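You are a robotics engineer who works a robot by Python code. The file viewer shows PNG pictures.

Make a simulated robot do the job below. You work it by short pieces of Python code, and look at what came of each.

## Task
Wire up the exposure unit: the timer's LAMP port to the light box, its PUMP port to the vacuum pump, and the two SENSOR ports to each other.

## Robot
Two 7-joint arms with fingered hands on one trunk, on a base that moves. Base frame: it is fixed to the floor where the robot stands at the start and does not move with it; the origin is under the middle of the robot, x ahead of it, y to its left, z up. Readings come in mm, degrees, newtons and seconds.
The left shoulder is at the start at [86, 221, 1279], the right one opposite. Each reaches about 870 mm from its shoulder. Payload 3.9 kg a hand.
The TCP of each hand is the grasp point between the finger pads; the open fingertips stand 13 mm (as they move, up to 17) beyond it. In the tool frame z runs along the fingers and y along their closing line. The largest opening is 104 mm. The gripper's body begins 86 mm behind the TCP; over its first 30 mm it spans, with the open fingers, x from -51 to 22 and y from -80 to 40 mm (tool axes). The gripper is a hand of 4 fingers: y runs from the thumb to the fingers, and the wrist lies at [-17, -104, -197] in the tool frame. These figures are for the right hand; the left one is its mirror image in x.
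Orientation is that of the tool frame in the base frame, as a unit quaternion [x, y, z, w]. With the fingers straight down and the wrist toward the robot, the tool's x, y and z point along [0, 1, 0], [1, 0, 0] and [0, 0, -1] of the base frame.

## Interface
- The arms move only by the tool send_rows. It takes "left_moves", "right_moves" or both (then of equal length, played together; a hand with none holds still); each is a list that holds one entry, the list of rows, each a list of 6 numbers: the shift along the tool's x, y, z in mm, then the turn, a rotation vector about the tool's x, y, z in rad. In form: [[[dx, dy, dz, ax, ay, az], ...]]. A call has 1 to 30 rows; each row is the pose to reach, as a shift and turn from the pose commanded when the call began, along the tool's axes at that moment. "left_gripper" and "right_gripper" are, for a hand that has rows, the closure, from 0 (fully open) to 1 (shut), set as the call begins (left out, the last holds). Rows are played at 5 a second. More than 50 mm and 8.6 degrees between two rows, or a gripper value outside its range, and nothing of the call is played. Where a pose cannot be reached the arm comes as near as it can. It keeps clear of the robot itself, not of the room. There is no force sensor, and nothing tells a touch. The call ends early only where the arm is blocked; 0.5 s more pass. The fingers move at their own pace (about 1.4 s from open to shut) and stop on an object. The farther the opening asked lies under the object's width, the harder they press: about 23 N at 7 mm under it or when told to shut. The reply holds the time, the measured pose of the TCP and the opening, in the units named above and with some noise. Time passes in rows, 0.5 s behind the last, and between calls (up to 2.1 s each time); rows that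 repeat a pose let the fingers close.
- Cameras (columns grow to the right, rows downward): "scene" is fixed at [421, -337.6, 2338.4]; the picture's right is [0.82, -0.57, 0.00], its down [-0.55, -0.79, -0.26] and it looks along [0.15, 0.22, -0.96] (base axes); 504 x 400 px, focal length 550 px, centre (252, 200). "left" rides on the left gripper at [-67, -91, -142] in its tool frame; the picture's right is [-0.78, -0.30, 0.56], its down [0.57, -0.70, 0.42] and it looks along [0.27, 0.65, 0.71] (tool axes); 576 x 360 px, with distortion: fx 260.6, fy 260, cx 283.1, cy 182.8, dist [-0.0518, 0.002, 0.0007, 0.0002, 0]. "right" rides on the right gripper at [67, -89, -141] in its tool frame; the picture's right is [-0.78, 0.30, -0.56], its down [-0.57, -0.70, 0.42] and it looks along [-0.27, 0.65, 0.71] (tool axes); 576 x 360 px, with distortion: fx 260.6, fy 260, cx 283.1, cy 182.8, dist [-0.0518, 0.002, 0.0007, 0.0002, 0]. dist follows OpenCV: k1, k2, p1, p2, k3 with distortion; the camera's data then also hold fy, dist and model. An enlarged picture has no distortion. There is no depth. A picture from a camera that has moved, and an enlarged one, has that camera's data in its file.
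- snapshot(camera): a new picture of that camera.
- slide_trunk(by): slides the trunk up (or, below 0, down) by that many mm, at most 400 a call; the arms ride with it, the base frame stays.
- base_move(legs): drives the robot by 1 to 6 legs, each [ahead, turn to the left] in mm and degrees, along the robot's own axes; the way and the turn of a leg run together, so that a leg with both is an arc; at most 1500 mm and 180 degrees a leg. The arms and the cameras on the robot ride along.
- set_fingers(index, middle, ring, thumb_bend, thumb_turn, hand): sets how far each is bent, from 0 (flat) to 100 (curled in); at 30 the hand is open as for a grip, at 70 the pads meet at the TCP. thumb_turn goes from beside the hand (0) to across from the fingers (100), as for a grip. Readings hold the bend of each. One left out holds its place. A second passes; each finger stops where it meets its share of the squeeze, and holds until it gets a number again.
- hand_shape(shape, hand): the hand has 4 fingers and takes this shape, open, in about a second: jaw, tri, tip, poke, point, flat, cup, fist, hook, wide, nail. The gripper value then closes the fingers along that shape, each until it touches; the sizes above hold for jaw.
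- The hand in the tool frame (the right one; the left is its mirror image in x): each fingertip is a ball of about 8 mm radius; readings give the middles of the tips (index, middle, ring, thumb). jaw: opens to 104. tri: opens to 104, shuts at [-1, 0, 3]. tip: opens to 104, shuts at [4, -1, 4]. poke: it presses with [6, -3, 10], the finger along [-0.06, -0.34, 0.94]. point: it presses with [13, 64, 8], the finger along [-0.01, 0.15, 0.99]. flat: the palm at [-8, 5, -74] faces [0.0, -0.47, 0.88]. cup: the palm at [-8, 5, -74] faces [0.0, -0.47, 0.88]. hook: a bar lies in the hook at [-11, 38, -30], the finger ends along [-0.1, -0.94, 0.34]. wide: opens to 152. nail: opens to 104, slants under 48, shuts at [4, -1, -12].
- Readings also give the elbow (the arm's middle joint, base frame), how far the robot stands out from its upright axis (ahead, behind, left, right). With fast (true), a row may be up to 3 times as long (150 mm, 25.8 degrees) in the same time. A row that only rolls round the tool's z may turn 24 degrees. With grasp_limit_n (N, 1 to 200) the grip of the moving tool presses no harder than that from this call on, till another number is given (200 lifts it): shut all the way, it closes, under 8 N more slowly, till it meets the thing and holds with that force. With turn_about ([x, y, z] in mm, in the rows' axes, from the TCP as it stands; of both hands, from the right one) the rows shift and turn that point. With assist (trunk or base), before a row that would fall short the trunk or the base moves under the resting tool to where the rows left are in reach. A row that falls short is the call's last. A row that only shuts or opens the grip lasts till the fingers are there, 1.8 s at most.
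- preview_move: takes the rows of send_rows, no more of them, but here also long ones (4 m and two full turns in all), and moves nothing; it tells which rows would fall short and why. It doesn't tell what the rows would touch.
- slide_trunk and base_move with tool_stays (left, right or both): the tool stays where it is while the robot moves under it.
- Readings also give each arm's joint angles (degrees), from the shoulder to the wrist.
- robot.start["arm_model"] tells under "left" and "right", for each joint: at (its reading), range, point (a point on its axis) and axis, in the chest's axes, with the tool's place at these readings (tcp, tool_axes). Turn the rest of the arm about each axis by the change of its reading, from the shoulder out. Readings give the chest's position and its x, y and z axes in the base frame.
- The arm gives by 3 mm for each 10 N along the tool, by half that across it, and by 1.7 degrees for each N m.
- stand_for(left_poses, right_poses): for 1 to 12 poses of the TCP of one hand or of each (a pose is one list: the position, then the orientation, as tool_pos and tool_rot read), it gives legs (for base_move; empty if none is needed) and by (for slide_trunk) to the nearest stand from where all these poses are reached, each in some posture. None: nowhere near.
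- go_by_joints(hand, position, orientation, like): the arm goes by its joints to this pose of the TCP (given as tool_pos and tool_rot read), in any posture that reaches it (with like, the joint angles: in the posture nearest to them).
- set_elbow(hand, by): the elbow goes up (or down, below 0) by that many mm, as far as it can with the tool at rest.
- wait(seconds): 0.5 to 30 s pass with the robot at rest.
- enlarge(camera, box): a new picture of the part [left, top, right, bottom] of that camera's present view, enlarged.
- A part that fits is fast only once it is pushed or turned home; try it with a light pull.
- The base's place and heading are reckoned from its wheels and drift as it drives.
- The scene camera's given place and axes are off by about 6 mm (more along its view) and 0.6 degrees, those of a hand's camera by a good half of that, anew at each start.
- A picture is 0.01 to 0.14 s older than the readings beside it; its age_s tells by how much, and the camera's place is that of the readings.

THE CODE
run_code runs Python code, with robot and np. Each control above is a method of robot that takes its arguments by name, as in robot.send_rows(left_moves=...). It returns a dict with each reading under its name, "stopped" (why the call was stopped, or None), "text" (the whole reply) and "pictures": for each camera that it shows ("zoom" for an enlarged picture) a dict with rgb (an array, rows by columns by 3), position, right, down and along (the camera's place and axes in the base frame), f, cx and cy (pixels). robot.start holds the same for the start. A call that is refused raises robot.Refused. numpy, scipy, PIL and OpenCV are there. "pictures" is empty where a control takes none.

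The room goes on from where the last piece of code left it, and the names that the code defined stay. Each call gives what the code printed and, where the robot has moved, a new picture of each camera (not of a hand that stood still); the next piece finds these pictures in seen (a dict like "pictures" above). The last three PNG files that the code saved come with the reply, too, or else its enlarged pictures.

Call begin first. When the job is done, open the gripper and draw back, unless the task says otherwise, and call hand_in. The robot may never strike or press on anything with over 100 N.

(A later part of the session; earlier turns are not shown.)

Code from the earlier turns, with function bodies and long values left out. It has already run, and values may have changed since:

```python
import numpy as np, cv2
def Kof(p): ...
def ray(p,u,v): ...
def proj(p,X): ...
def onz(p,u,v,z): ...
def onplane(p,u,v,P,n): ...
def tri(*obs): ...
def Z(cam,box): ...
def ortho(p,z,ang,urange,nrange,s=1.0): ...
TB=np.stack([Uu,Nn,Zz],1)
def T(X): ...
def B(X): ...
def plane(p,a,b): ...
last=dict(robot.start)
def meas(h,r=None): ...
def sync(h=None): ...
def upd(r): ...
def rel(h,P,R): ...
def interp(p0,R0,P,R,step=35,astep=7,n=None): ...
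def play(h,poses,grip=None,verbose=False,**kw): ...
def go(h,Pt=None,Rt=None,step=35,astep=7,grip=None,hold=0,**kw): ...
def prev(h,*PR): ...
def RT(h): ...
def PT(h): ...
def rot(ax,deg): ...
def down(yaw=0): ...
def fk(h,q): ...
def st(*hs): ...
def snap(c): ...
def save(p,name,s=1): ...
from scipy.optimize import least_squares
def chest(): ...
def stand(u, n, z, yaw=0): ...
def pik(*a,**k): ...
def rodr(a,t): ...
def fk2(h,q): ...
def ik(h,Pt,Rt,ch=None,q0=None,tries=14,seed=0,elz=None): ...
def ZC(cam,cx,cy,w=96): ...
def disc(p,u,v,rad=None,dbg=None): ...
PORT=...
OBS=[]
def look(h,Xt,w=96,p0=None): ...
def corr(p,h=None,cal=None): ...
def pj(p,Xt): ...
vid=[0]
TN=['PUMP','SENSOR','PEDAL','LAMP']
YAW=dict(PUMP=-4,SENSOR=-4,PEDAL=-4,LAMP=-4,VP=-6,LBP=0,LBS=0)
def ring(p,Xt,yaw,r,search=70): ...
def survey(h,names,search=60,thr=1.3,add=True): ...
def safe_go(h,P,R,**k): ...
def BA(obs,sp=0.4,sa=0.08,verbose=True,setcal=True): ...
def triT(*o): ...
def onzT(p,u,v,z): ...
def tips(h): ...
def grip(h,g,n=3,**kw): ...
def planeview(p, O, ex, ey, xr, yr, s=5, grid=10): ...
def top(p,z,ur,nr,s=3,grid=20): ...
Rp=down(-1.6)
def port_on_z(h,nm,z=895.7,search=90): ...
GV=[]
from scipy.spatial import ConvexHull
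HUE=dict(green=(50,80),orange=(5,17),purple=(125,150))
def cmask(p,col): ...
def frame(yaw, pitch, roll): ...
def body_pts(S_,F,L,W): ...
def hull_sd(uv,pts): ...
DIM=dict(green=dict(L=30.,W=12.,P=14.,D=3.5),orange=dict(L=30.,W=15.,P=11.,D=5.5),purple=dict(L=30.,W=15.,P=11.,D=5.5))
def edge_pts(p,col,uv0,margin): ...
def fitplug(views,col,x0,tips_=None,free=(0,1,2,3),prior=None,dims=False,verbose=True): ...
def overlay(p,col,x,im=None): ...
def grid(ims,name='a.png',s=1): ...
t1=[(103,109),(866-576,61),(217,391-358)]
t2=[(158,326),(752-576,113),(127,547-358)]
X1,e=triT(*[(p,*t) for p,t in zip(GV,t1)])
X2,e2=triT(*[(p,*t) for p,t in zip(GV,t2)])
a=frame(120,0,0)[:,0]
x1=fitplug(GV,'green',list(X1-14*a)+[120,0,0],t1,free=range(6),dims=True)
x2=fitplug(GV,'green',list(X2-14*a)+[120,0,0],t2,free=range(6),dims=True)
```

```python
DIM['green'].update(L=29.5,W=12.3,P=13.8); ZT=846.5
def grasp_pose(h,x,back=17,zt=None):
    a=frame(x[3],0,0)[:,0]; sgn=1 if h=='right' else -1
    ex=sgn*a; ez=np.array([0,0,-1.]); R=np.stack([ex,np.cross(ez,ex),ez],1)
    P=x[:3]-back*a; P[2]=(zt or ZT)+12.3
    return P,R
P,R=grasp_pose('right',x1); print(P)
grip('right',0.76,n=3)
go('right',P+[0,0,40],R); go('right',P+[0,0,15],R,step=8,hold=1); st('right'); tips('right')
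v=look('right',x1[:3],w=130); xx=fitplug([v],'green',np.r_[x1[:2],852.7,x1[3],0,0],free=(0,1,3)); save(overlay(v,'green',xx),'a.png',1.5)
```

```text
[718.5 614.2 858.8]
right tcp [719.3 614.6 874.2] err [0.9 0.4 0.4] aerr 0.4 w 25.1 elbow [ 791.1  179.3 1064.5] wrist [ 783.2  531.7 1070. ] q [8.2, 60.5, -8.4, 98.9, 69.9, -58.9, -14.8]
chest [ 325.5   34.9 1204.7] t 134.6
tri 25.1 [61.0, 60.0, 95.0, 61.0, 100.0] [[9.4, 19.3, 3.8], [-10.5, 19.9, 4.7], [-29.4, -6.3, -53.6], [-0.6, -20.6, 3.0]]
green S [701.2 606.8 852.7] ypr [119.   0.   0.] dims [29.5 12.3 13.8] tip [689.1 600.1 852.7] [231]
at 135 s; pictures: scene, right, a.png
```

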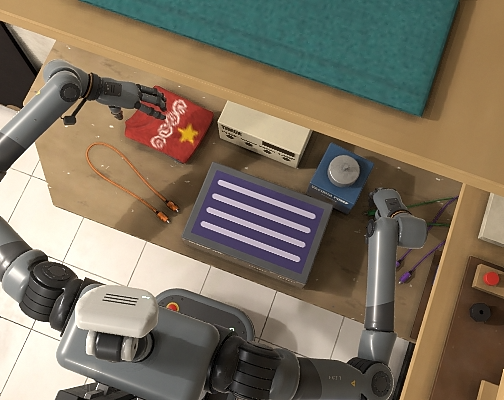

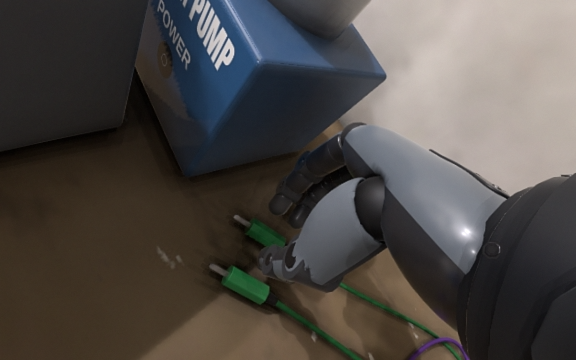

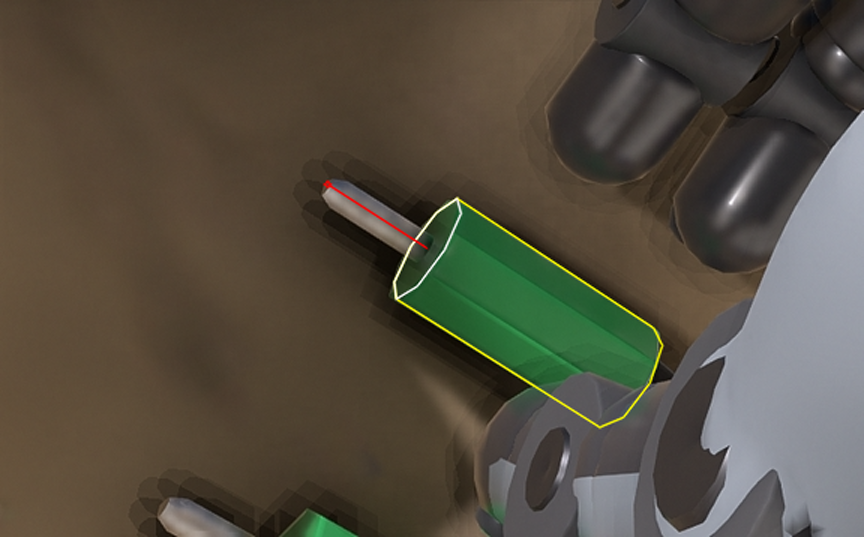

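```python
def showtips(p,h,im=None):
    im=p['rgb'].copy() if im is None else im
    pr,Rr_=meas(h)
    for t in last[h+'_fingertips']:
        X=pr+Rr_@np.array(t)
        for pc,c in ((dict(p,corr=True),(255,0,0)),(corr(p),(0,255,0))):
            uv=proj(pc,X); d=(X-pc['position'])@pc['along']
            if d>0 and np.abs(uv).max()<3000: cv2.circle(im,tuple((uv*8).astype(int)),int(8*8*p['f']/d),c,1,cv2.LINE_AA,3)
    return im
v=look('right',PT('right'),w=110)
save(showtips(v,'right'),'a.png',2)
print(last['right_fingertips'])
```

```text
[[9.4, 19.3, 3.8], [-10.5, 19.9, 4.7], [-29.4, -6.3, -53.6], [-0.6, -20.6, 3.0]]
at 135 s; pictures: a.png
```

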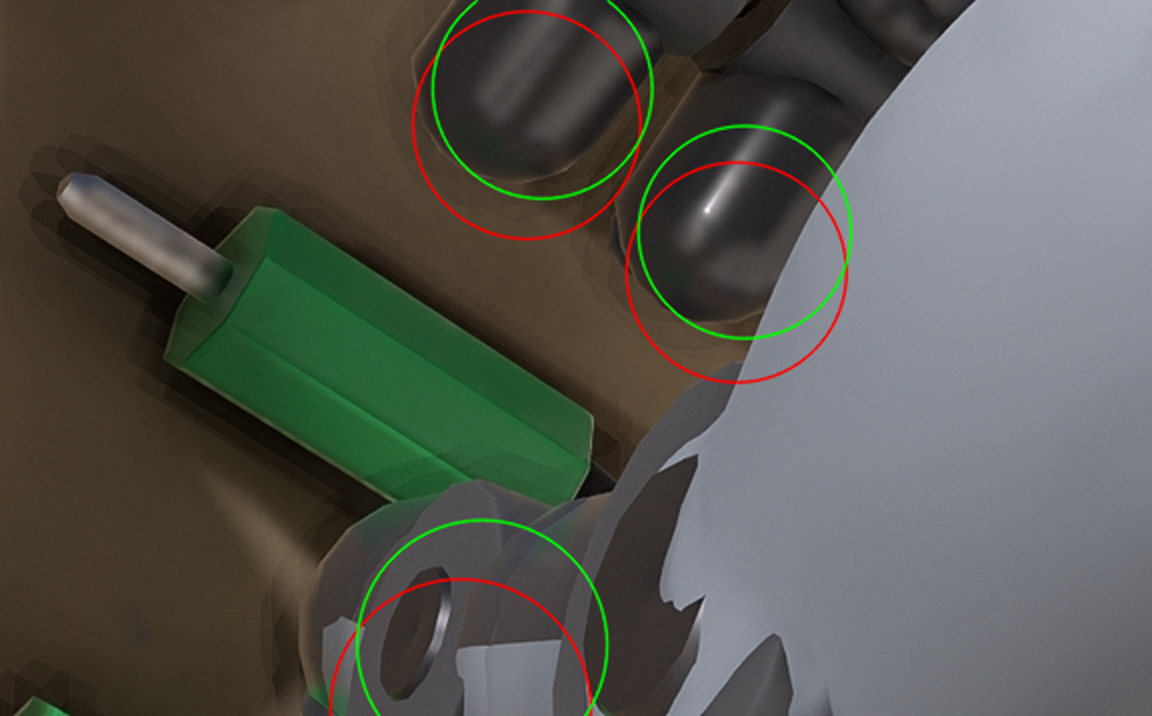

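```python
def addplug(p,col,x,nm,h='right',newvid=True):
    xx=fitplug([p],col,np.r_[x[:4],0,0],free=(0,1,3),verbose=False)
    C=xx[:3]-xx[6]/2*frame(*xx[3:6])[:,0]
    if nm not in PORT: PORT[nm]=C
    if newvid: vid[0]+=1
    OBS.append(dict(h=h,nm=nm,p={k:v for k,v in p.items() if k!='rgb'},uv=tuple(pj(p,C)),vid=vid[0])); print(nm,C,round(xx[3],1))
    return xx
x1[2]=x2[2]=852.7
OBS=[dict(o,nm=o['nm']+'0') if o['nm'] in TN else o for o in OBS]
for n,vv in dict(LAMP=[437.5,629.6,895.7],PEDAL=[380.6,631.2,895.7],PUMP=[267.5,634.4,895.7],SENSOR=[324.6,632.8,895.7]).items(): PORT[n+'0']=np.array(vv)
for i,p in enumerate(GV):
    addplug(p,'green',x2,'G2')
    if i!=1: addplug(p,'green',x1,'G1',newvid=False)
v=look('right',[720,590,853],w=170); addplug(v,'green',x1,'G1'); addplug(v,'green',x2,'G2',newvid=False); GV.append(v)
for Pq,Rq in [([775,600,900],down(-35)),([790,560,905],rot('n',20)@down(10)),([740,540,900],down(75)@rot([1,0,0],10)),([770,610,905],down(30)@rot([1,0,0],20))]:
    go('right',PT('right')*[1,1,0]+[0,0,905])
    if safe_go('right',Pq,Rq,hold=2):
        v=look('right',[725,595,853],w=150); GV.append(v); survey('right',['VP'],thr=4)
grid(GV[4:])
```

```text
G2 [736.  579.5 852.7] 118.8
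G1 [716.8 613.6 852.7] 119.3
G2 [735.6 579.3 852.7] 118.7
G2 [734.8 580.1 852.7] 118.9
G1 [715.6 614.4 852.7] 118.7
G1 [714.1 613.9 852.7] 119.1
G2 [733.6 579.5 852.7] 119.2
right tcp [776.2 600.  902.1] err [ 1.2 -0.   2.1] aerr 0.1 w 25.1 elbow [ 774.5  162.8 1034.2] wrist [ 729.4  505.6 1097.9] q [4.3, 53.8, -7.0, 107.0, 24.1, -77.2, 56.8]
chest [ 325.4   34.9 1204.7] t 137.9
right []
right tcp [789.8 559.8 906.1] err [-0.2 -0.2  1.1] aerr 0.4 w 25.1 elbow [ 793.4  119.9 1056.7] wrist [ 889.4  460.4 1077.8] q [-5.8, 57.3, 15.3, 97.1, 84.1, -64.6, -9.2]
chest [ 325.3   34.9 1204.7] t 140.5
right ['VP d(-0.4,7.4) s7.3 r3.36']
right tcp [740.8 540.8 901.5] err [0.8 0.8 1.5] aerr 0.4 w 25.1 elbow [ 799.5  186.  1083.8] wrist [ 810.7  540.  1112.4] q [11.0, 63.7, -2.7, 96.6, 89.0, -88.3, -61.4]
chest [ 325.3   35.1 1204.7] t 143.5
right ['VP d(-9.2,20.0) s6.3 r3.36']
right tcp [770.3 610.7 905.1] err [0.3 0.7 0.1] aerr 0.4 w 25.1 elbow [ 778.2  241.1 1090.3] wrist [ 799.9  593.2 1125.2] q [25.2, 60.3, -13.9, 84.9, 68.4, -83.2, -18.7]
chest [ 325.5   34.7 1204.7] t 146.1
right ['VP d(7.6,8.0) s4.6 r3.36']
at 146 s; pictures: scene, right, a.png
```

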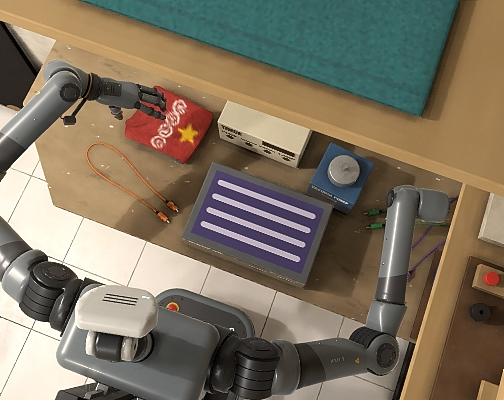

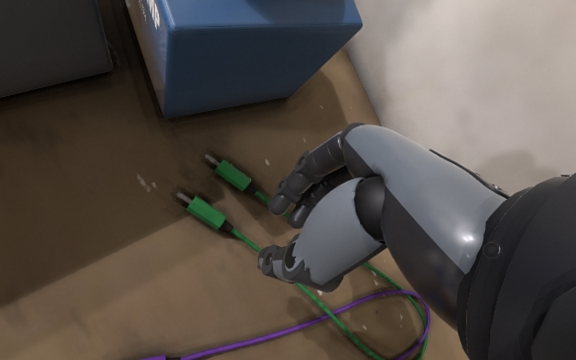

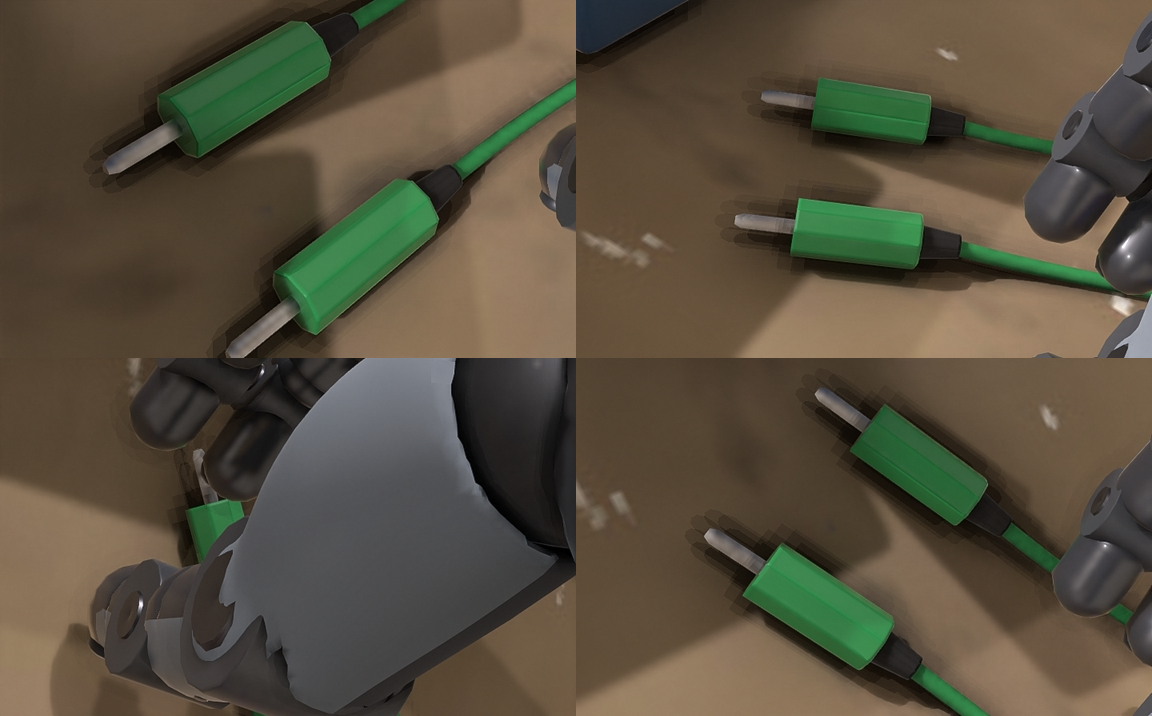

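```python
for i in (4,5,7):
    addplug(GV[i],'green',x2,'G2'); addplug(GV[i],'green',x1,'G1',newvid=False)
vp=[o for o in OBS if o['nm']=='VP']; print([o['vid'] for o in vp])
for o in vp[:2]: o['nm']='VP0'
PORT['VP0']=PORT['VP'].copy()
# share the pose noise between observations taken from the same reading
keys={}
for o in OBS:
    k=(o['h'],)+tuple(np.round(o['p']['position'],1)); o['vid']=keys.setdefault(k,o['vid'])
TN_=TN; TN=[n+'0' for n in TN_]; e=BA(OBS); TN=TN_
print(np.abs(e).max())
v=look('right',PT('right'),w=110)
save(showtips(v,'right'),'a.png',1.5)
```

```text
G2 [736.6 579.3 852.7] 120.3
G1 [717.3 613.7 852.7] 118.4
G2 [732.5 580.  852.7] 118.3
G1 [713.2 614.4 852.7] 118.7
G2 [734.8 579.1 852.7] 119.1
G1 [715.5 613.6 852.7] 119.3
[8, 9, 29, 30, 31]
rms px 0.3093133767710352 chi2 99.46838561268807 n 140
left [0.2, 0.17, -0.23] [-0.  -2.1  6.9] sd [0.13, 0.11, 0.1] [0.8 1.  0.8]
right [0.02, 0.11, -0.0] [ 0.1  1.2 -8.6] sd [0.11, 0.11, 0.1] [0.7 0.7 0.9]
G1 [715.9 613.1 856.7] [0.4 0.5 1. ]
G2 [735.1 579.  856.6] [0.3 0.4 1. ]
LAMP0 [437.6 629.6 898.3] [0.3 0.4 1.1]
PEDAL0 [380.7 631.2 898.3] [0.3 0.3 1.1]
PUMP0 [267.7 634.3 898.4] [0.4 0.4 1.2]
SENSOR0 [324.7 632.7 898.3] [0.3 0.4 1.1]
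VP [586.2 589.3 897.6] [1.  0.6 1.2]
VP0 [587.2 588.  901.1] [2.5 2.3 3.8]
view rms [0.073, 0.055, 0.024] [0.29, 0.36, 0.19]
0.8665727555624017
at 146 s; pictures: a.png
```

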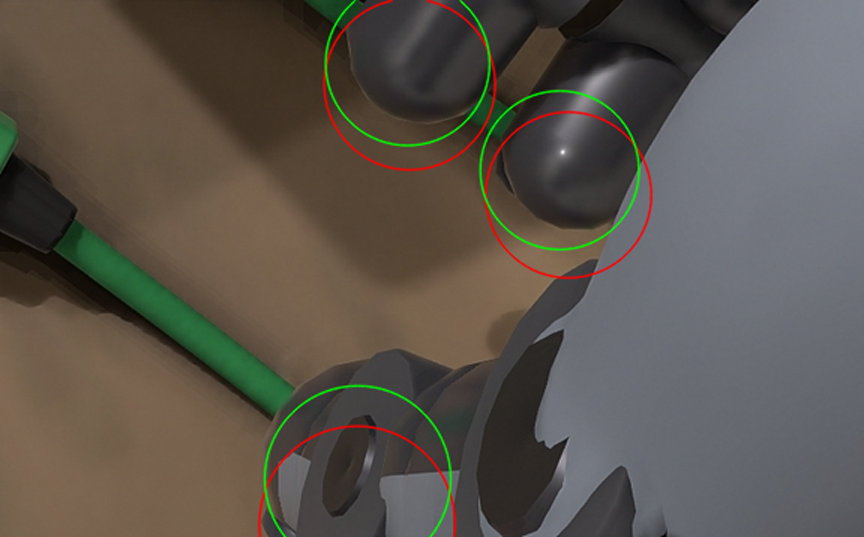

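```python
ZT=850.4; ZP=898.3
for n in TN: PORT[n][2]=ZP
x1[2]=x2[2]=856.6
x1=fitplug([GV[i] for i in (0,2,3,4,5,7)],'green',np.r_[x1[:4],0,0],free=(0,1,2,3))
P,R=grasp_pose('right',x1)
go('right',P+[0,0,40],R); go('right',P+[0,0,12],R,step=8); go('right',P,R,step=3,hold=1); st('right'); tips('right')
v0=look('right',PT('right'),w=110)
grip('right',1.0,n=6); st('right'); tips('right')
v1=look('right',PT('right'),w=110)
go('right',P+[0,0,25],R,step=6,hold=1); st('right'); tips('right')
v2=look('right',PT('right'),w=110)
grid([v0,v1,v2])
```

```text
green S [703.  604.9 858.7] ypr [118.8   0.    0. ] dims [29.5 12.3 13.8] tip [690.9 598.3 858.7] [239, 171, 163, 213, 157, 150]
right tcp [718.2 613.  864.5] err [ 0.3 -0.1  1.8] aerr 0.2 w 25.1 elbow [ 781.1  177.5 1045.3] wrist [ 784.1  530.1 1059.1] q [7.6, 56.0, -5.5, 98.2, 67.4, -61.4, -17.3]
chest [ 325.9   34.2 1201.7] t 149.6
tri 25.1 [61.0, 60.0, 95.0, 61.0, 100.0] [[9.4, 19.3, 3.8], [-10.5, 19.9, 4.7], [-29.4, -6.3, -53.6], [-0.6, -20.6, 3.0]]
right tcp [718.1 612.9 864.9] err [ 0.2 -0.3  2.2] aerr 0.2 w 6.6 elbow [ 781.1  177.5 1045.3] wrist [ 783.8  529.9 1060. ] q [7.6, 56.1, -5.5, 98.3, 67.4, -61.4, -17.2]
chest [ 325.8   34.1 1201.7] t 151.9
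tri 6.6 [67.0, 68.0, 100.0, 68.0, 100.0] [[8.3, 12.2, 4.3], [-11.4, 11.1, 3.8], [-29.6, -5.9, -63.1], [-0.3, -11.0, 2.8]]
right tcp [718.7 613.5 888.4] err [0.8 0.3 0.7] aerr 0.2 w 6.5 elbow [ 787.1  177.9 1053.4] wrist [ 784.8  529.7 1084.3] q [7.9, 57.7, -3.7, 100.2, 68.6, -63.7, -15.8]
chest [ 325.9   34.4 1201.7] t 153.3
tri 6.5 [67.0, 68.0, 100.0, 68.0, 100.0] [[8.3, 12.2, 4.3], [-11.4, 11.1, 3.8], [-29.5, -4.8, -64.2], [-0.3, -11.0, 2.8]]
at 153 s; pictures: scene, right, a.png
```

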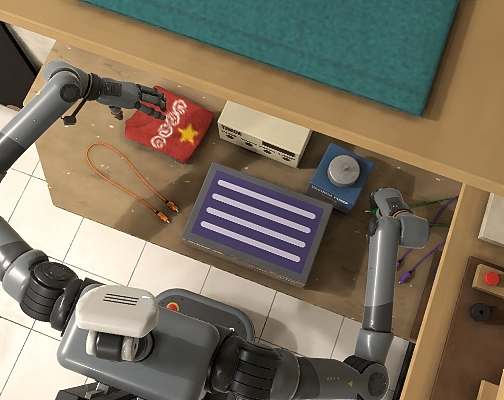

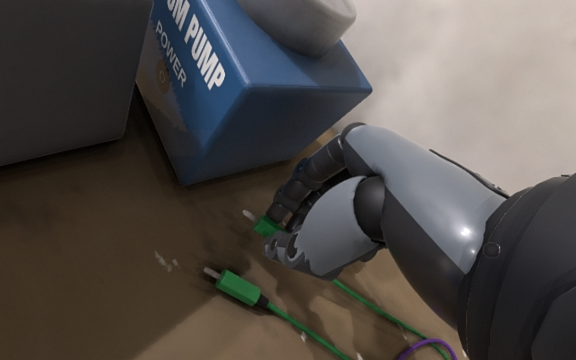

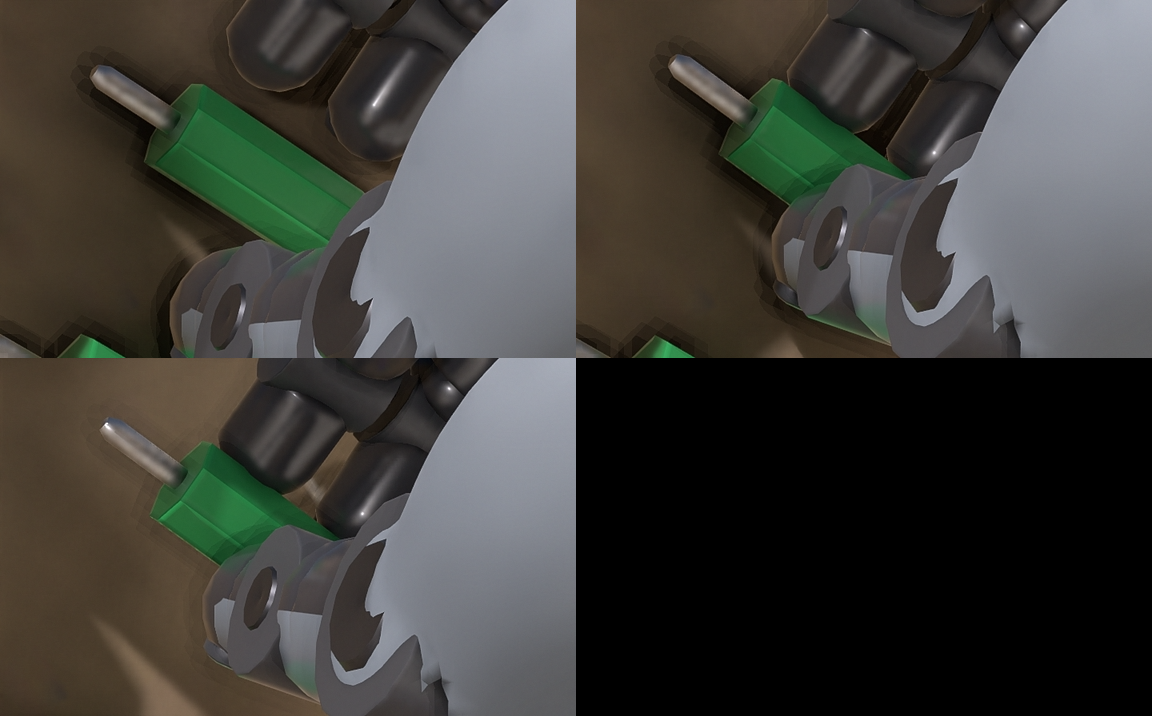

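```python
go('right',[765,675,888],down(22),step=12); st('right')
go('right',[765,675,865],down(22),step=5,hold=1); st('right')
grip('right',0.72,n=5)
go('right',[770,660,960],down(22),step=15)
safe_go('right',[800,560,980],down(10))
```

```text
right tcp [765.2 677.1 889.5] err [0.2 2.1 1.5] aerr 0.0 w 6.5 elbow [ 769.   236.3 1063.8] wrist [ 820.3  586.5 1085.9] q [22.4, 55.1, -9.0, 80.9, 67.3, -63.3, -18.1]
chest [ 326.1   34.3 1201.7] t 155.2
right tcp [764.8 675.  865.2] err [-0.2 -0.   0.2] aerr 0.1 w 6.5 elbow [ 765.3  237.5 1053.9] wrist [ 820.7  584.7 1061.4] q [21.5, 53.6, -9.8, 79.2, 66.6, -61.0, -19.6]
chest [ 326.    34.3 1201.7] t 156.4
right tcp [799.1 558.2 982.6] err [-0.9 -1.8  2.6] aerr 0.4 w 28.0 elbow [ 811.9  118.6 1079.3] wrist [ 834.5  457.7 1177.4] q [-6.6, 63.8, 17.7, 110.8, 67.4, -70.9, 1.3]
chest [ 326.    33.6 1201.7] t 161.8
at 162 s; pictures: scene, right
```

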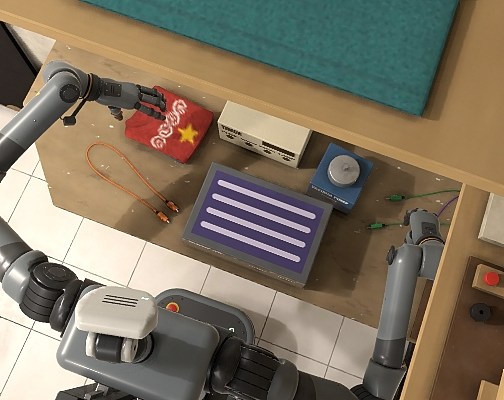

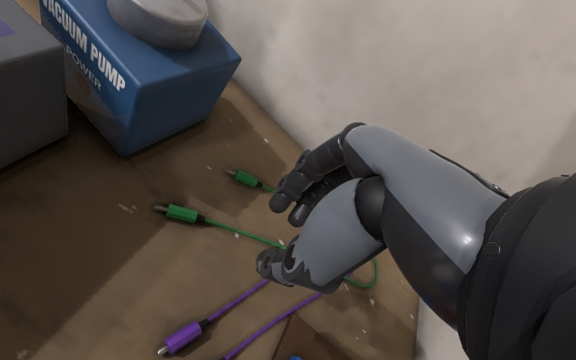

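```python
safe_go('right',[780,540,980],down(40))
upd(robot.set_fingers(index=30,middle=30,ring=30,thumb_bend=25,thumb_turn=0,hand='left'));upd(robot.wait(seconds=3)); tips('left')
for tl in (0,8,15):
    Rq=down(-90)@rot([1,0,0],-tl)
    print(tl,prev('left',([400,600,1020],Rq),([448,618,1020],Rq),([448,618,907],Rq),([500,625,907],down(-75)@rot([1,0,0],-tl))).split('\n')[0])
pik('left',[500,625,907],down(-75));
```

```text
right tcp [781.1 539.9 981.2] err [ 1.1 -0.1  1.2] aerr 0.4 w 28.0 elbow [ 814.3  132.7 1086.4] wrist [ 861.5  471.5 1176.8] q [-2.9, 64.7, 19.4, 104.7, 88.1, -79.3, -32.3]
chest [ 325.9   34.2 1201.7] t 163.1
fingers 142.8 [30.0, 30.0, 30.0, 28.0, 0.0] [[-11.8, 59.0, 2.4], [10.7, 60.3, 4.4], [35.5, 59.3, -0.3], [-109.2, -32.5, -82.0]]
0 every row is in reach
8 every row is in reach
15 every row is in reach
  margin 37 [  93.   14. -109.   51.  -33.   34.  130.] elbow [ 142.  407. 1213.]
  margin 35 [ 70.  12. -64.  70.  75. -55. -12.] elbow [ 122.  391. 1117.]
  margin 28 [ 61.   5. -50.  68.  61. -64. -17.] elbow [ 144.  369. 1074.]
  margin 26 [  63.    3.  -39.   46. -114.   63.  139.] elbow [ 151.  374. 1085.]
at 167 s; pictures: scene, right, left
```

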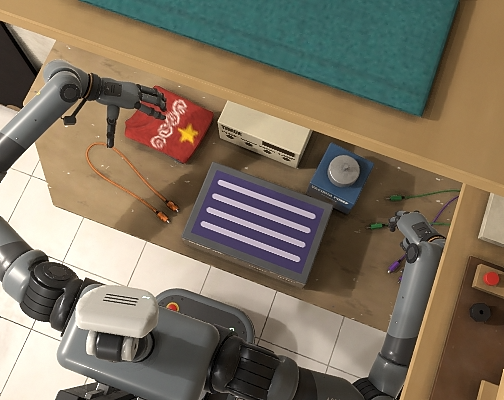

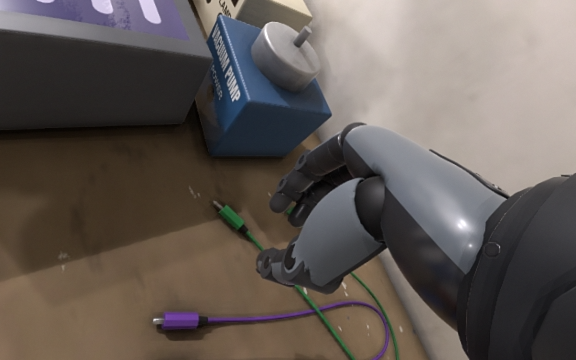

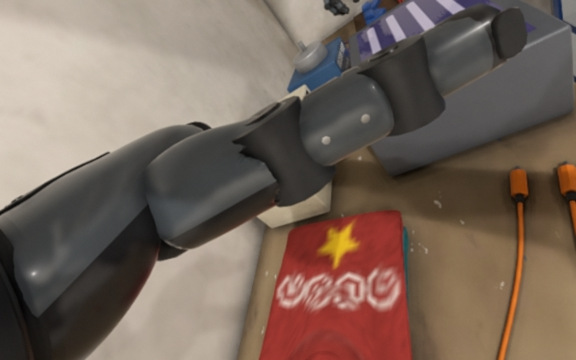

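```python
Rq=down(-90)
go('left',[250,590,1040],Rq); st('left')
go('left',[440,612,1020],Rq); st('left')
go('left',[442,612,950],Rq,step=15); st('left')
v=look('left',[480,630,930],w=220); v2=look('right',[520,620,960],w=140); grid([v,v2])
```

```text
left tcp [ 247.2  589.2 1040. ] err [-2.8 -0.8  0. ] aerr 0.4 w 142.8 elbow [ -74.1  339.7 1162.5] wrist [ 142.8  604.2 1236. ] q [61.9, 52.9, -44.3, 101.6, 102.6, -75.9, -34.9]
chest [ 323.8   33.2 1201.6] t 169.1
left tcp [ 440.8  614.5 1020.9] err [0.8 2.5 0.9] aerr 0.3 w 142.8 elbow [  70.2  402.8 1165.2] wrist [ 335.6  631.2 1218.5] q [75.4, 23.9, -55.1, 79.7, 91.2, -69.6, -26.8]
chest [ 324.7   35.7 1202.5] t 171.0
left tcp [441.  612.8 950.6] err [-1.   0.8  0.6] aerr 0.3 w 142.8 elbow [  70.3  395.7 1134.4] wrist [ 336.9  626.2 1147.7] q [70.6, 22.4, -59.4, 78.4, 88.5, -63.9, -29.7]
chest [ 325.1   32.3 1200.1] t 172.3
at 172 s; pictures: scene, left, a.png
```

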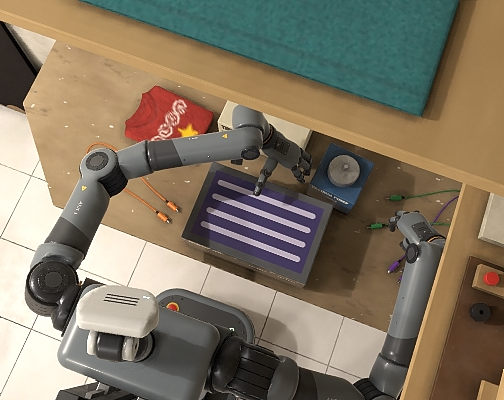

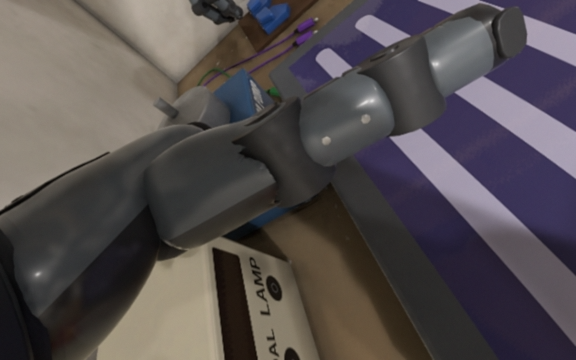

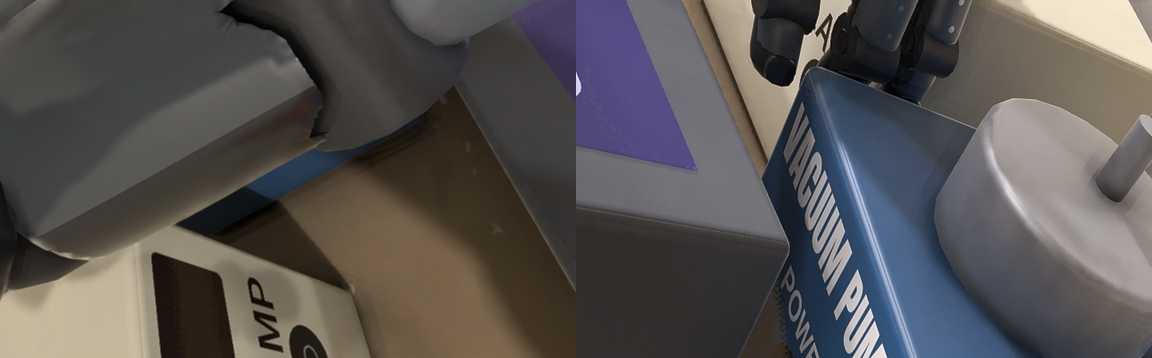

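```python
go('left',[446,613,907],Rq,step=8); st('left')
go('left',[484,616,907],Rq,step=3,hold=1); st('left'); tips('left')
PORT['VP']=np.array([610,590,ZP]); YAW['VP']=-5
print(port_on_z('right','VP',ZP,search=110))
save(look('right',[600,620,920],w=200),'a.png',1.5)
```

```text
left tcp [446.7 613.4 907.3] err [0.7 0.4 0.3] aerr 0.3 w 142.8 elbow [  83.6  390.3 1117.5] wrist [ 341.3  628.4 1104.1] q [67.9, 19.4, -61.2, 74.2, 86.7, -61.0, -32.7]
chest [ 325.1   32.1 1200.1] t 174.0
left tcp [476.3 616.4 907.6] err [-7.7  0.4  0.6] aerr 0.3 w 142.8 elbow [ 115.4  394.7 1124.4] wrist [ 372.4  631.9 1103.3] q [70.6, 13.3, -62.2, 66.8, 87.3, -59.8, -34.0]
chest [ 323.4   32.7 1203. ] t 177.2
fingers 142.8 [30.0, 32.0, 30.0, 30.0, 0.0] [[-11.8, 59.0, 2.4], [11.5, 57.5, 4.9], [35.5, 59.3, -0.3], [-109.2, -32.5, -82.0]]
right ['VP d(2.4,14.2) s7.6 r3.78']
[613.6 589.2 898.3]
at 177 s; pictures: scene, left, a.png
```

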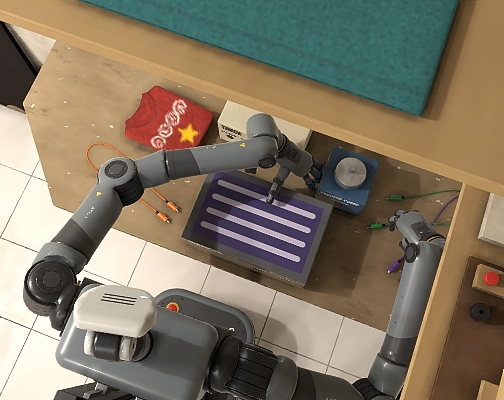

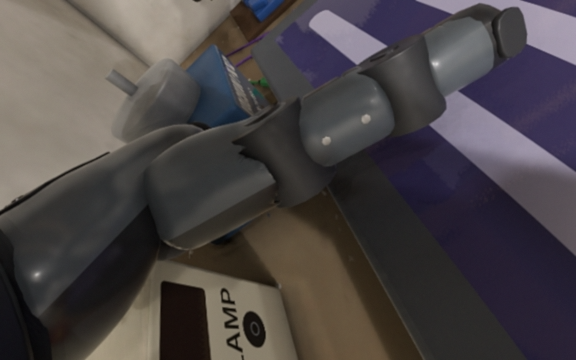

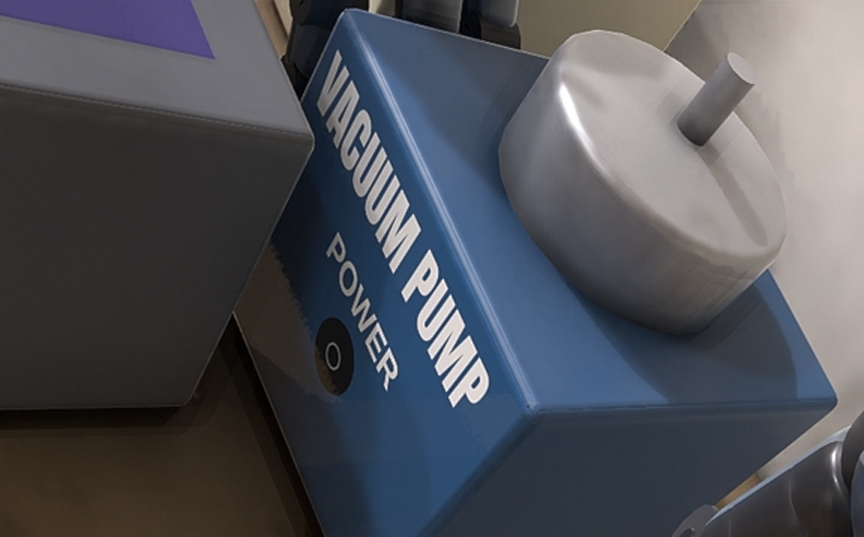

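```python
Rq2=down(-78)
go('left',[516,608,907],Rq2,step=3,hold=1); st('left'); tips('left')
PORT['VP']=np.array([650,590,ZP]); YAW['VP']=5
print(port_on_z('right','VP',ZP,search=110))
go('left',[490,608,910],Rq2,step=8); go('left',[485,600,1030],Rq2,step=20); st('left')
v=snap('right'); v['cam']='right'
save(top(v,961,(540,760),(540,760),3),'a.png')
```

```text
left tcp [511.  608.8 907.9] err [-5.   0.8  0.9] aerr 0.4 w 142.8 elbow [ 124.2  392.5 1120.5] wrist [ 404.2  602.2 1103.4] q [70.6, 11.8, -66.1, 70.9, 76.1, -53.8, -12.7]
chest [ 324.    32.7 1203. ] t 179.9
fingers 142.8 [30.0, 31.0, 30.0, 30.0, 0.0] [[-11.8, 59.0, 2.4], [11.5, 57.5, 4.9], [35.5, 59.3, -0.3], [-109.2, -32.5, -82.0]]
right ['VP d(13.6,-16.2) s9.0 r3.50']
[646.5 594.6 898.3]
left tcp [ 482.6  599.6 1030.8] err [-2.4 -0.4  0.8] aerr 0.1 w 142.8 elbow [  84.4  403.8 1167.9] wrist [ 376.2  594.  1227.2] q [77.2, 21.7, -58.5, 84.3, 81.3, -64.8, -6.2]
chest [ 324.3   34.4 1200.8] t 183.1
at 183 s; pictures: scene, left, a.png
```

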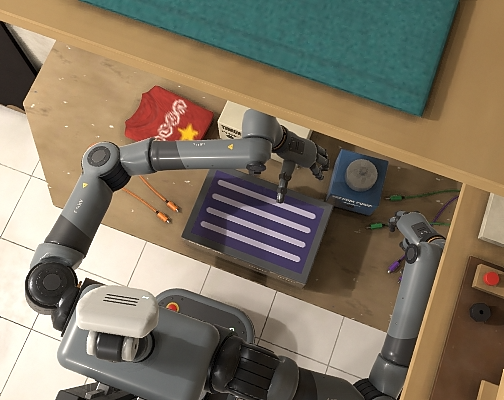

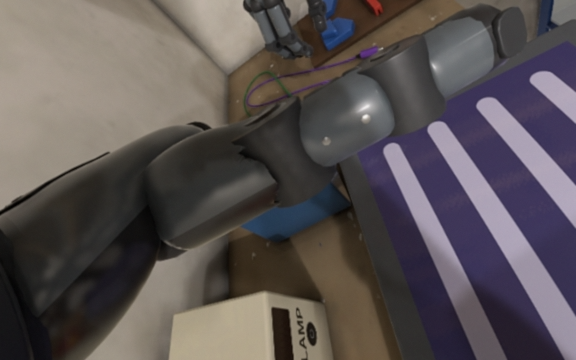

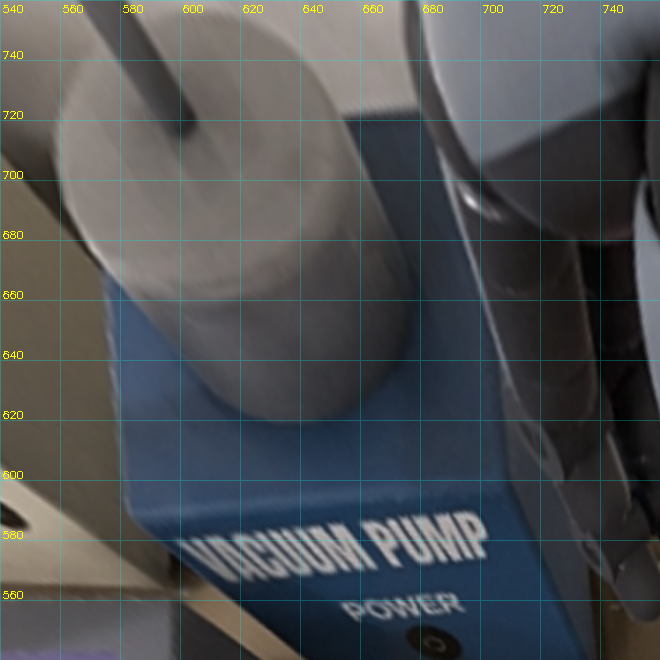

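```python
PORT['VP']=np.array([646.5,594.6,ZP]); YAW['VP']=5
def insR(h,yaw,roll):
    if h=='left': return rot('z',yaw)@rot('n',-roll)@down(90)
    return rot('z',yaw)@rot('n',roll)@down(-90)
for nm,h,P,yw in [('L LBP','left',[473,305,908],0),('L LAMP','left',[438,628,898],-2),('L LBS','left',[550,305,908],0),('R VP','right',[649,562,898],5),('R PUMP','right',[268,634,898],-2),('R SENSOR','right',[325,632,898],-2),('R LBS','right',[550,305,908],0)]:
    for roll in (37,65):
        print(nm,roll); s=ik(h,P,insR(h,yw,roll),tries=10)
        for m,q,e in s[:3]: print('    %.0f'%m,np.round(q),np.round(e))
```

```text
L LBP 37
    38 [ 99.  17. -93. 106. -88.  68.  16.] [ 142.  406. 1253.]
    35 [ 126.   12. -111.  107.  -61.   43.    7.] [ 203.  354. 1369.]
L LBP 65
    22 [  66.   34.  -81.  122. -117.   59.   11.] [  10.  377. 1121.]
    13 [ 125.   19. -131.  131.   -5.  -15.  -63.] [ 157.  366. 1371.]
    10 [ -21.  -10.  -64.  129.   -5. -105.  138.] [184.  17. 934.]
L LAMP 37
    37 [ 87.  14. -87.  46. -83.  77. -46.] [ 139.  406. 1192.]
    15 [  62.    4.  -50.   67.   51. -100.  148.] [ 149.  371. 1079.]
L LAMP 65
    51 [ 78.  28. -90.  60. -61.  52. -60.] [  53.  401. 1169.]
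    49 [ 67.  26. -69.  59. -82.  62. -57.] [  52.  388. 1120.]
    31 [ 47.  11. -40.  79.  58. -84. 140.] [  92.  339. 1024.]
L LBS 37
    26 [ 101.    5.  -90.  112.   89.  -70. -146.] [ 200.  393. 1247.]
    26 [102.   3. -92.  90. -82.  69.  13.] [ 211.  389. 1249.]
    25 [ 117.    2. -102.   90.  -66.   55.    9.] [ 236.  365. 1311.]
L LBS 65
    35 [  78.   19.  -85.  109. -113.   54.   18.] [ 100.  402. 1153.]
    19 [ 117.   13. -117.  125.   36.  -22.  -99.] [ 180.  380. 1328.]
    17 [ 100.   18. -108.  127.   47.  -37. -121.] [ 134.  406. 1259.]
R VP 37
    47 [ 65.  87. -83.  89. -81.  68. -79.] [ 803.  251. 1241.]
    40 [ 48.  84. -60.  89. -88.  75. -78.] [ 809.  242. 1206.]
    32 [ 69.  89. -87. 112.  92. -66. 123.] [ 804.  246. 1255.]
R VP 65
    48 [  50.   85.  -77.   76.  -49.   67. -108.] [ 810.  240. 1205.]
    43 [ 33.  83. -45.  94. 114. -72.  97.] [ 816.  222. 1180.]
    38 [  29.   78.  -44.   73.  -65.   77. -102.] [ 811.  224. 1151.]
R PUMP 37
    39 [ 84.  29. -88.  60. -84.  76. -40.] [ 570.  419. 1200.]
    5 [  49.    5.  -35.   77.   35. -110.  144.] [ 512.  350. 1026.]
R PUMP 65
    59 [ 75.  43. -88.  71. -64.  50. -57.] [ 648.  397. 1175.]
    53 [ 61.  39. -65.  70. -84.  62. -53.] [ 650.  381. 1117.]
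    26 [ 38.  17. -31.  89.  55. -89. 140.] [586. 323. 999.]
R SENSOR 37
    40 [ 82.  39. -87.  68. -85.  75. -42.] [ 620.  409. 1204.]
    2 [  43.    8.  -30.   84.   32. -113.  138.] [ 539.  335. 1006.]
R SENSOR 65
    61 [ 71.  51. -86.  75. -64.  52. -61.] [ 688.  377. 1177.]
    51 [ 57.  46. -62.  74. -83.  64. -58.] [ 688.  360. 1116.]
    28 [ 75.  53. -85.  97. 103. -48. 144.] [ 693.  377. 1198.]
R LBS 37
    1 [ -41.   87.   21.  143. -103.   78.  -47.] [ 833.   66. 1206.]
R LBS 65
    13 [-47.  56.  23. 131. -93.  80. -82.] [ 780.  -40. 1103.]
    6 [  40.  126.  -94.  138.  -52.   33. -105.] [ 800.   85. 1337.]
at 183 s; pictures: none, as the robot has not moved
```

```python
go('left',[150,560,1060],down(-50)); st('left')
upd(robot.hand_shape(shape='tri',hand='left')); upd(robot.wait(seconds=2)); grip('left',0.7,n=6); tips('left')
VO=[look('left',[175,415,858],w=130)]
for P,R in [([120,520,1060],down(-15)),([170,415,864],down(-15))]:
    print(P); pik('left',P,R,tries=24)
save(VO[0],'a.png')
```

```text
left tcp [ 147.7  560.6 1061.7] err [-2.3  0.6  1.7] aerr 0.2 w 142.8 elbow [-164.4  236.3 1205.3] wrist [  57.1  505.4 1258.2] q [49.5, 80.3, -37.6, 125.4, 91.3, -61.1, 5.0]
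chest [ 324.6   34.6 1199.2] t 186.1
tri 31.4 [58.0, 58.0, 95.0, 58.0, 100.0] [[-9.5, 23.1, 3.8], [11.7, 23.0, 4.2], [29.4, -7.7, -53.8], [0.4, -24.1, 2.8]]
[120, 520, 1060]
  margin 22 [  56.   94.  -46.  122.  -96.   59. -148.] elbow [-174.  190. 1261.]
  margin 21 [  73.   97.  -65.  123.  -94.   55. -147.] elbow [-169.  187. 1287.]
  margin 6 [-29. 127.  32. 138.  78. -38.  60.] elbow [-131.  159. 1363.]
  margin 4 [ 25.  68. -15. 140.  59. -84.  44.] elbow [-160.  204. 1115.]
[170, 415, 864]
  margin 5 [  43.   84.  -64.  139. -143.   55. -114.] elbow [-173.  210. 1191.]
  margin 2 [-21.  16. -29. 142.  -3. -80.  11.] elbow [ 41.   9. 928.]
at 192 s; pictures: scene, left, a.png
```

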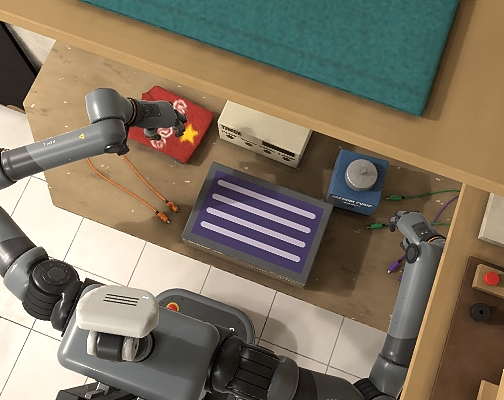

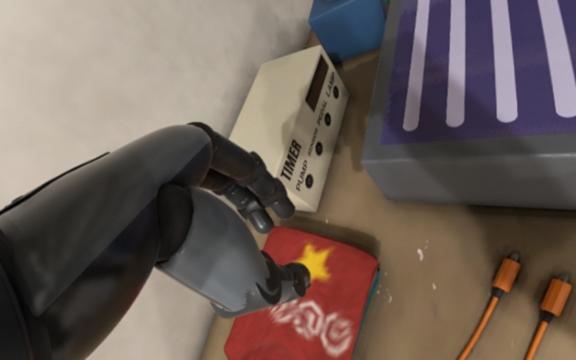

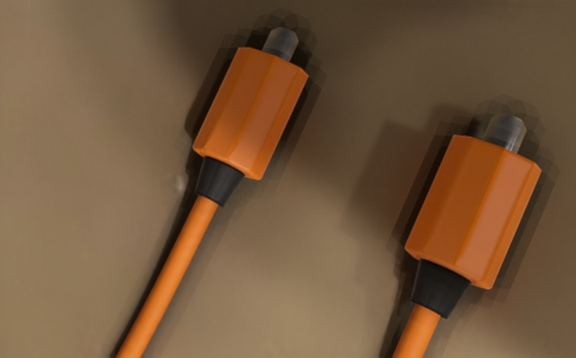

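```python
r=upd(robot.slide_trunk(by=95,tool_stays='both')); st()
for P,R in [([170,415,864],down(-15)),([473,305,908],insR('left',0,50)),([438,640,898],insR('left',-2,50))]:
    print(P); pik('left',P,R,tries=14)
s=pik('left',[100,480,1080],down(-5),tries=20)
```

```text
left tcp [ 148.7  559.5 1060.4] err [-1.3 -0.5  0.4] aerr 0.2 w 31.5 elbow [-160.8  230.1 1264.7] wrist [  57.4  504.8 1257.5] q [41.1, 76.6, -44.8, 125.0, 78.8, -52.3, 4.6]
right tcp [780.8 541.1 980.5] err [0.8 1.1 0.5] aerr 0.3 w 28.0 elbow [ 800.   125.3 1152.4] wrist [ 859.7  471.4 1176.7] q [-4.9, 59.3, 11.7, 100.7, 83.0, -71.1, -38.5]
chest [ 324.4   33.9 1294.5] t 194.2
[170, 415, 864]
  margin 15 [-24.  24. -32. 129.  -4. -61.  19.] elbow [   4.   -6. 1039.]
  margin 13 [ -5.  56. -52. 131.  -3. -56.  56.] elbow [-128.   89. 1115.]
  margin 13 [ 15.  69. -72. 131.  -5. -53.  77.] elbow [-159.  157. 1174.]
  margin 5 [  26.   72.  -62.  128. -159.   52. -116.] elbow [-162.  197. 1207.]
[473, 305, 908]
  margin 37 [  74.   21.  -94.  107. -115.   61.   15.] elbow [  83.  395. 1225.]
  margin 19 [ 102.   14. -119.  125.   52.  -38. -123.] elbow [ 154.  403. 1348.]
  margin 13 [ 131.   -5. -134.  114.  -10.   -4.  -40.] elbow [ 272.  327. 1438.]
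  margin 11 [ -22.  -12.  -64.  112.  -16. -101.  136.] elbow [ 194.   15. 1031.]
[438, 640, 898]
  margin 34 [ 71.  11. -78.  36. -87.  64. -59.] elbow [ 130.  388. 1206.]
  margin 25 [ 74.  14. -85.  62.  88. -61. 147.] elbow [ 114.  394. 1221.]
  margin 23 [ 52.   0. -44.  57.  46. -82. 136.] elbow [ 150.  341. 1126.]
  margin 12 [  38.   98.  -38.  132. -112.   56. -129.] elbow [-182.  161. 1348.]
  margin 11 [  61.  101.  -63.  133. -111.   52. -126.] elbow [-176.  164. 1375.]
at 194 s; pictures: scene
```

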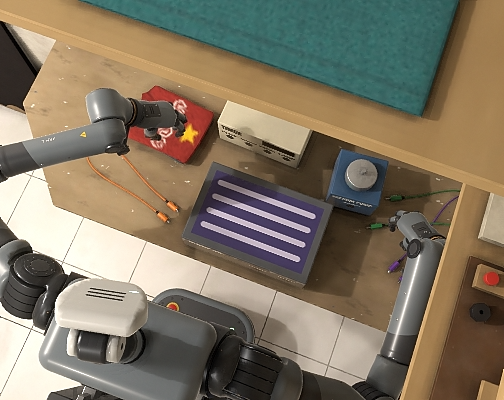

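```python
PORT['LBP']=np.array([474,342,909.]);PORT['LBS']=np.array([551,342,909.])
OB2=[]
def msurvey(h,names,**k):
    r=survey(h,names,add=False,**k); OB2.extend(r.values()); return r
def locate(nm,obs=None,z=None):
    oo=[o for o in (obs or OB2) if o['nm']==nm]
    def f(X):
        r=[]
        for o in oo:
            d=np.linalg.norm(B(X)-o['p']['position']); r+=list((pj(o['p'],X)-o['uv'])*d/o['p']['f']/np.hypot(0.45,d*0.0014))
        if z is not None: r.append((X[2]-z)/0.5)
        return np.array(r)
    s=least_squares(f,PORT[nm]); sd=np.sqrt(np.diag(np.linalg.inv(s.jac.T@s.jac)))
    print(nm,s.x,'sd',sd,'res',s.fun); return s.x
for P,R in [([720,420,960],down(70)),([690,340,950],down(85))]:
    if safe_go('right',P,R,hold=2): msurvey('right',['LBP','LBS'],search=80)
```

```text
right tcp [717.7 422.3 960.5] err [-2.3  2.3  0.5] aerr 0.0 w 28.0 elbow [ 794.1   49.5 1150.4] wrist [ 821.7  401.1 1156.8] q [-22.9, 56.7, 19.8, 117.5, 93.9, -81.0, -62.0]
chest [ 324.6   34.3 1294.6] t 195.7
right ['LBP d(32.4,-63.2) s0.7 r3.78', 'LBS d(8.4,39.4) s1.4 r2.40']
right tcp [689.2 340.6 950.1] err [-0.8  0.6  0.1] aerr 0.3 w 28.0 elbow [ 781.5   -4.2 1164.1] wrist [ 794.4  348.9 1146.5] q [-35.5, 54.0, 23.5, 128.0, 96.1, -85.2, -74.7]
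chest [ 324.7   35.3 1297. ] t 197.0
right ['LBP d(41.0,-59.6) s5.4 r3.64', 'LBS d(-26.0,28.6) s4.9 r2.50']
at 197 s; pictures: scene, right, 428_zoom.png, 432_zoom.png, 433_zoom.png
```

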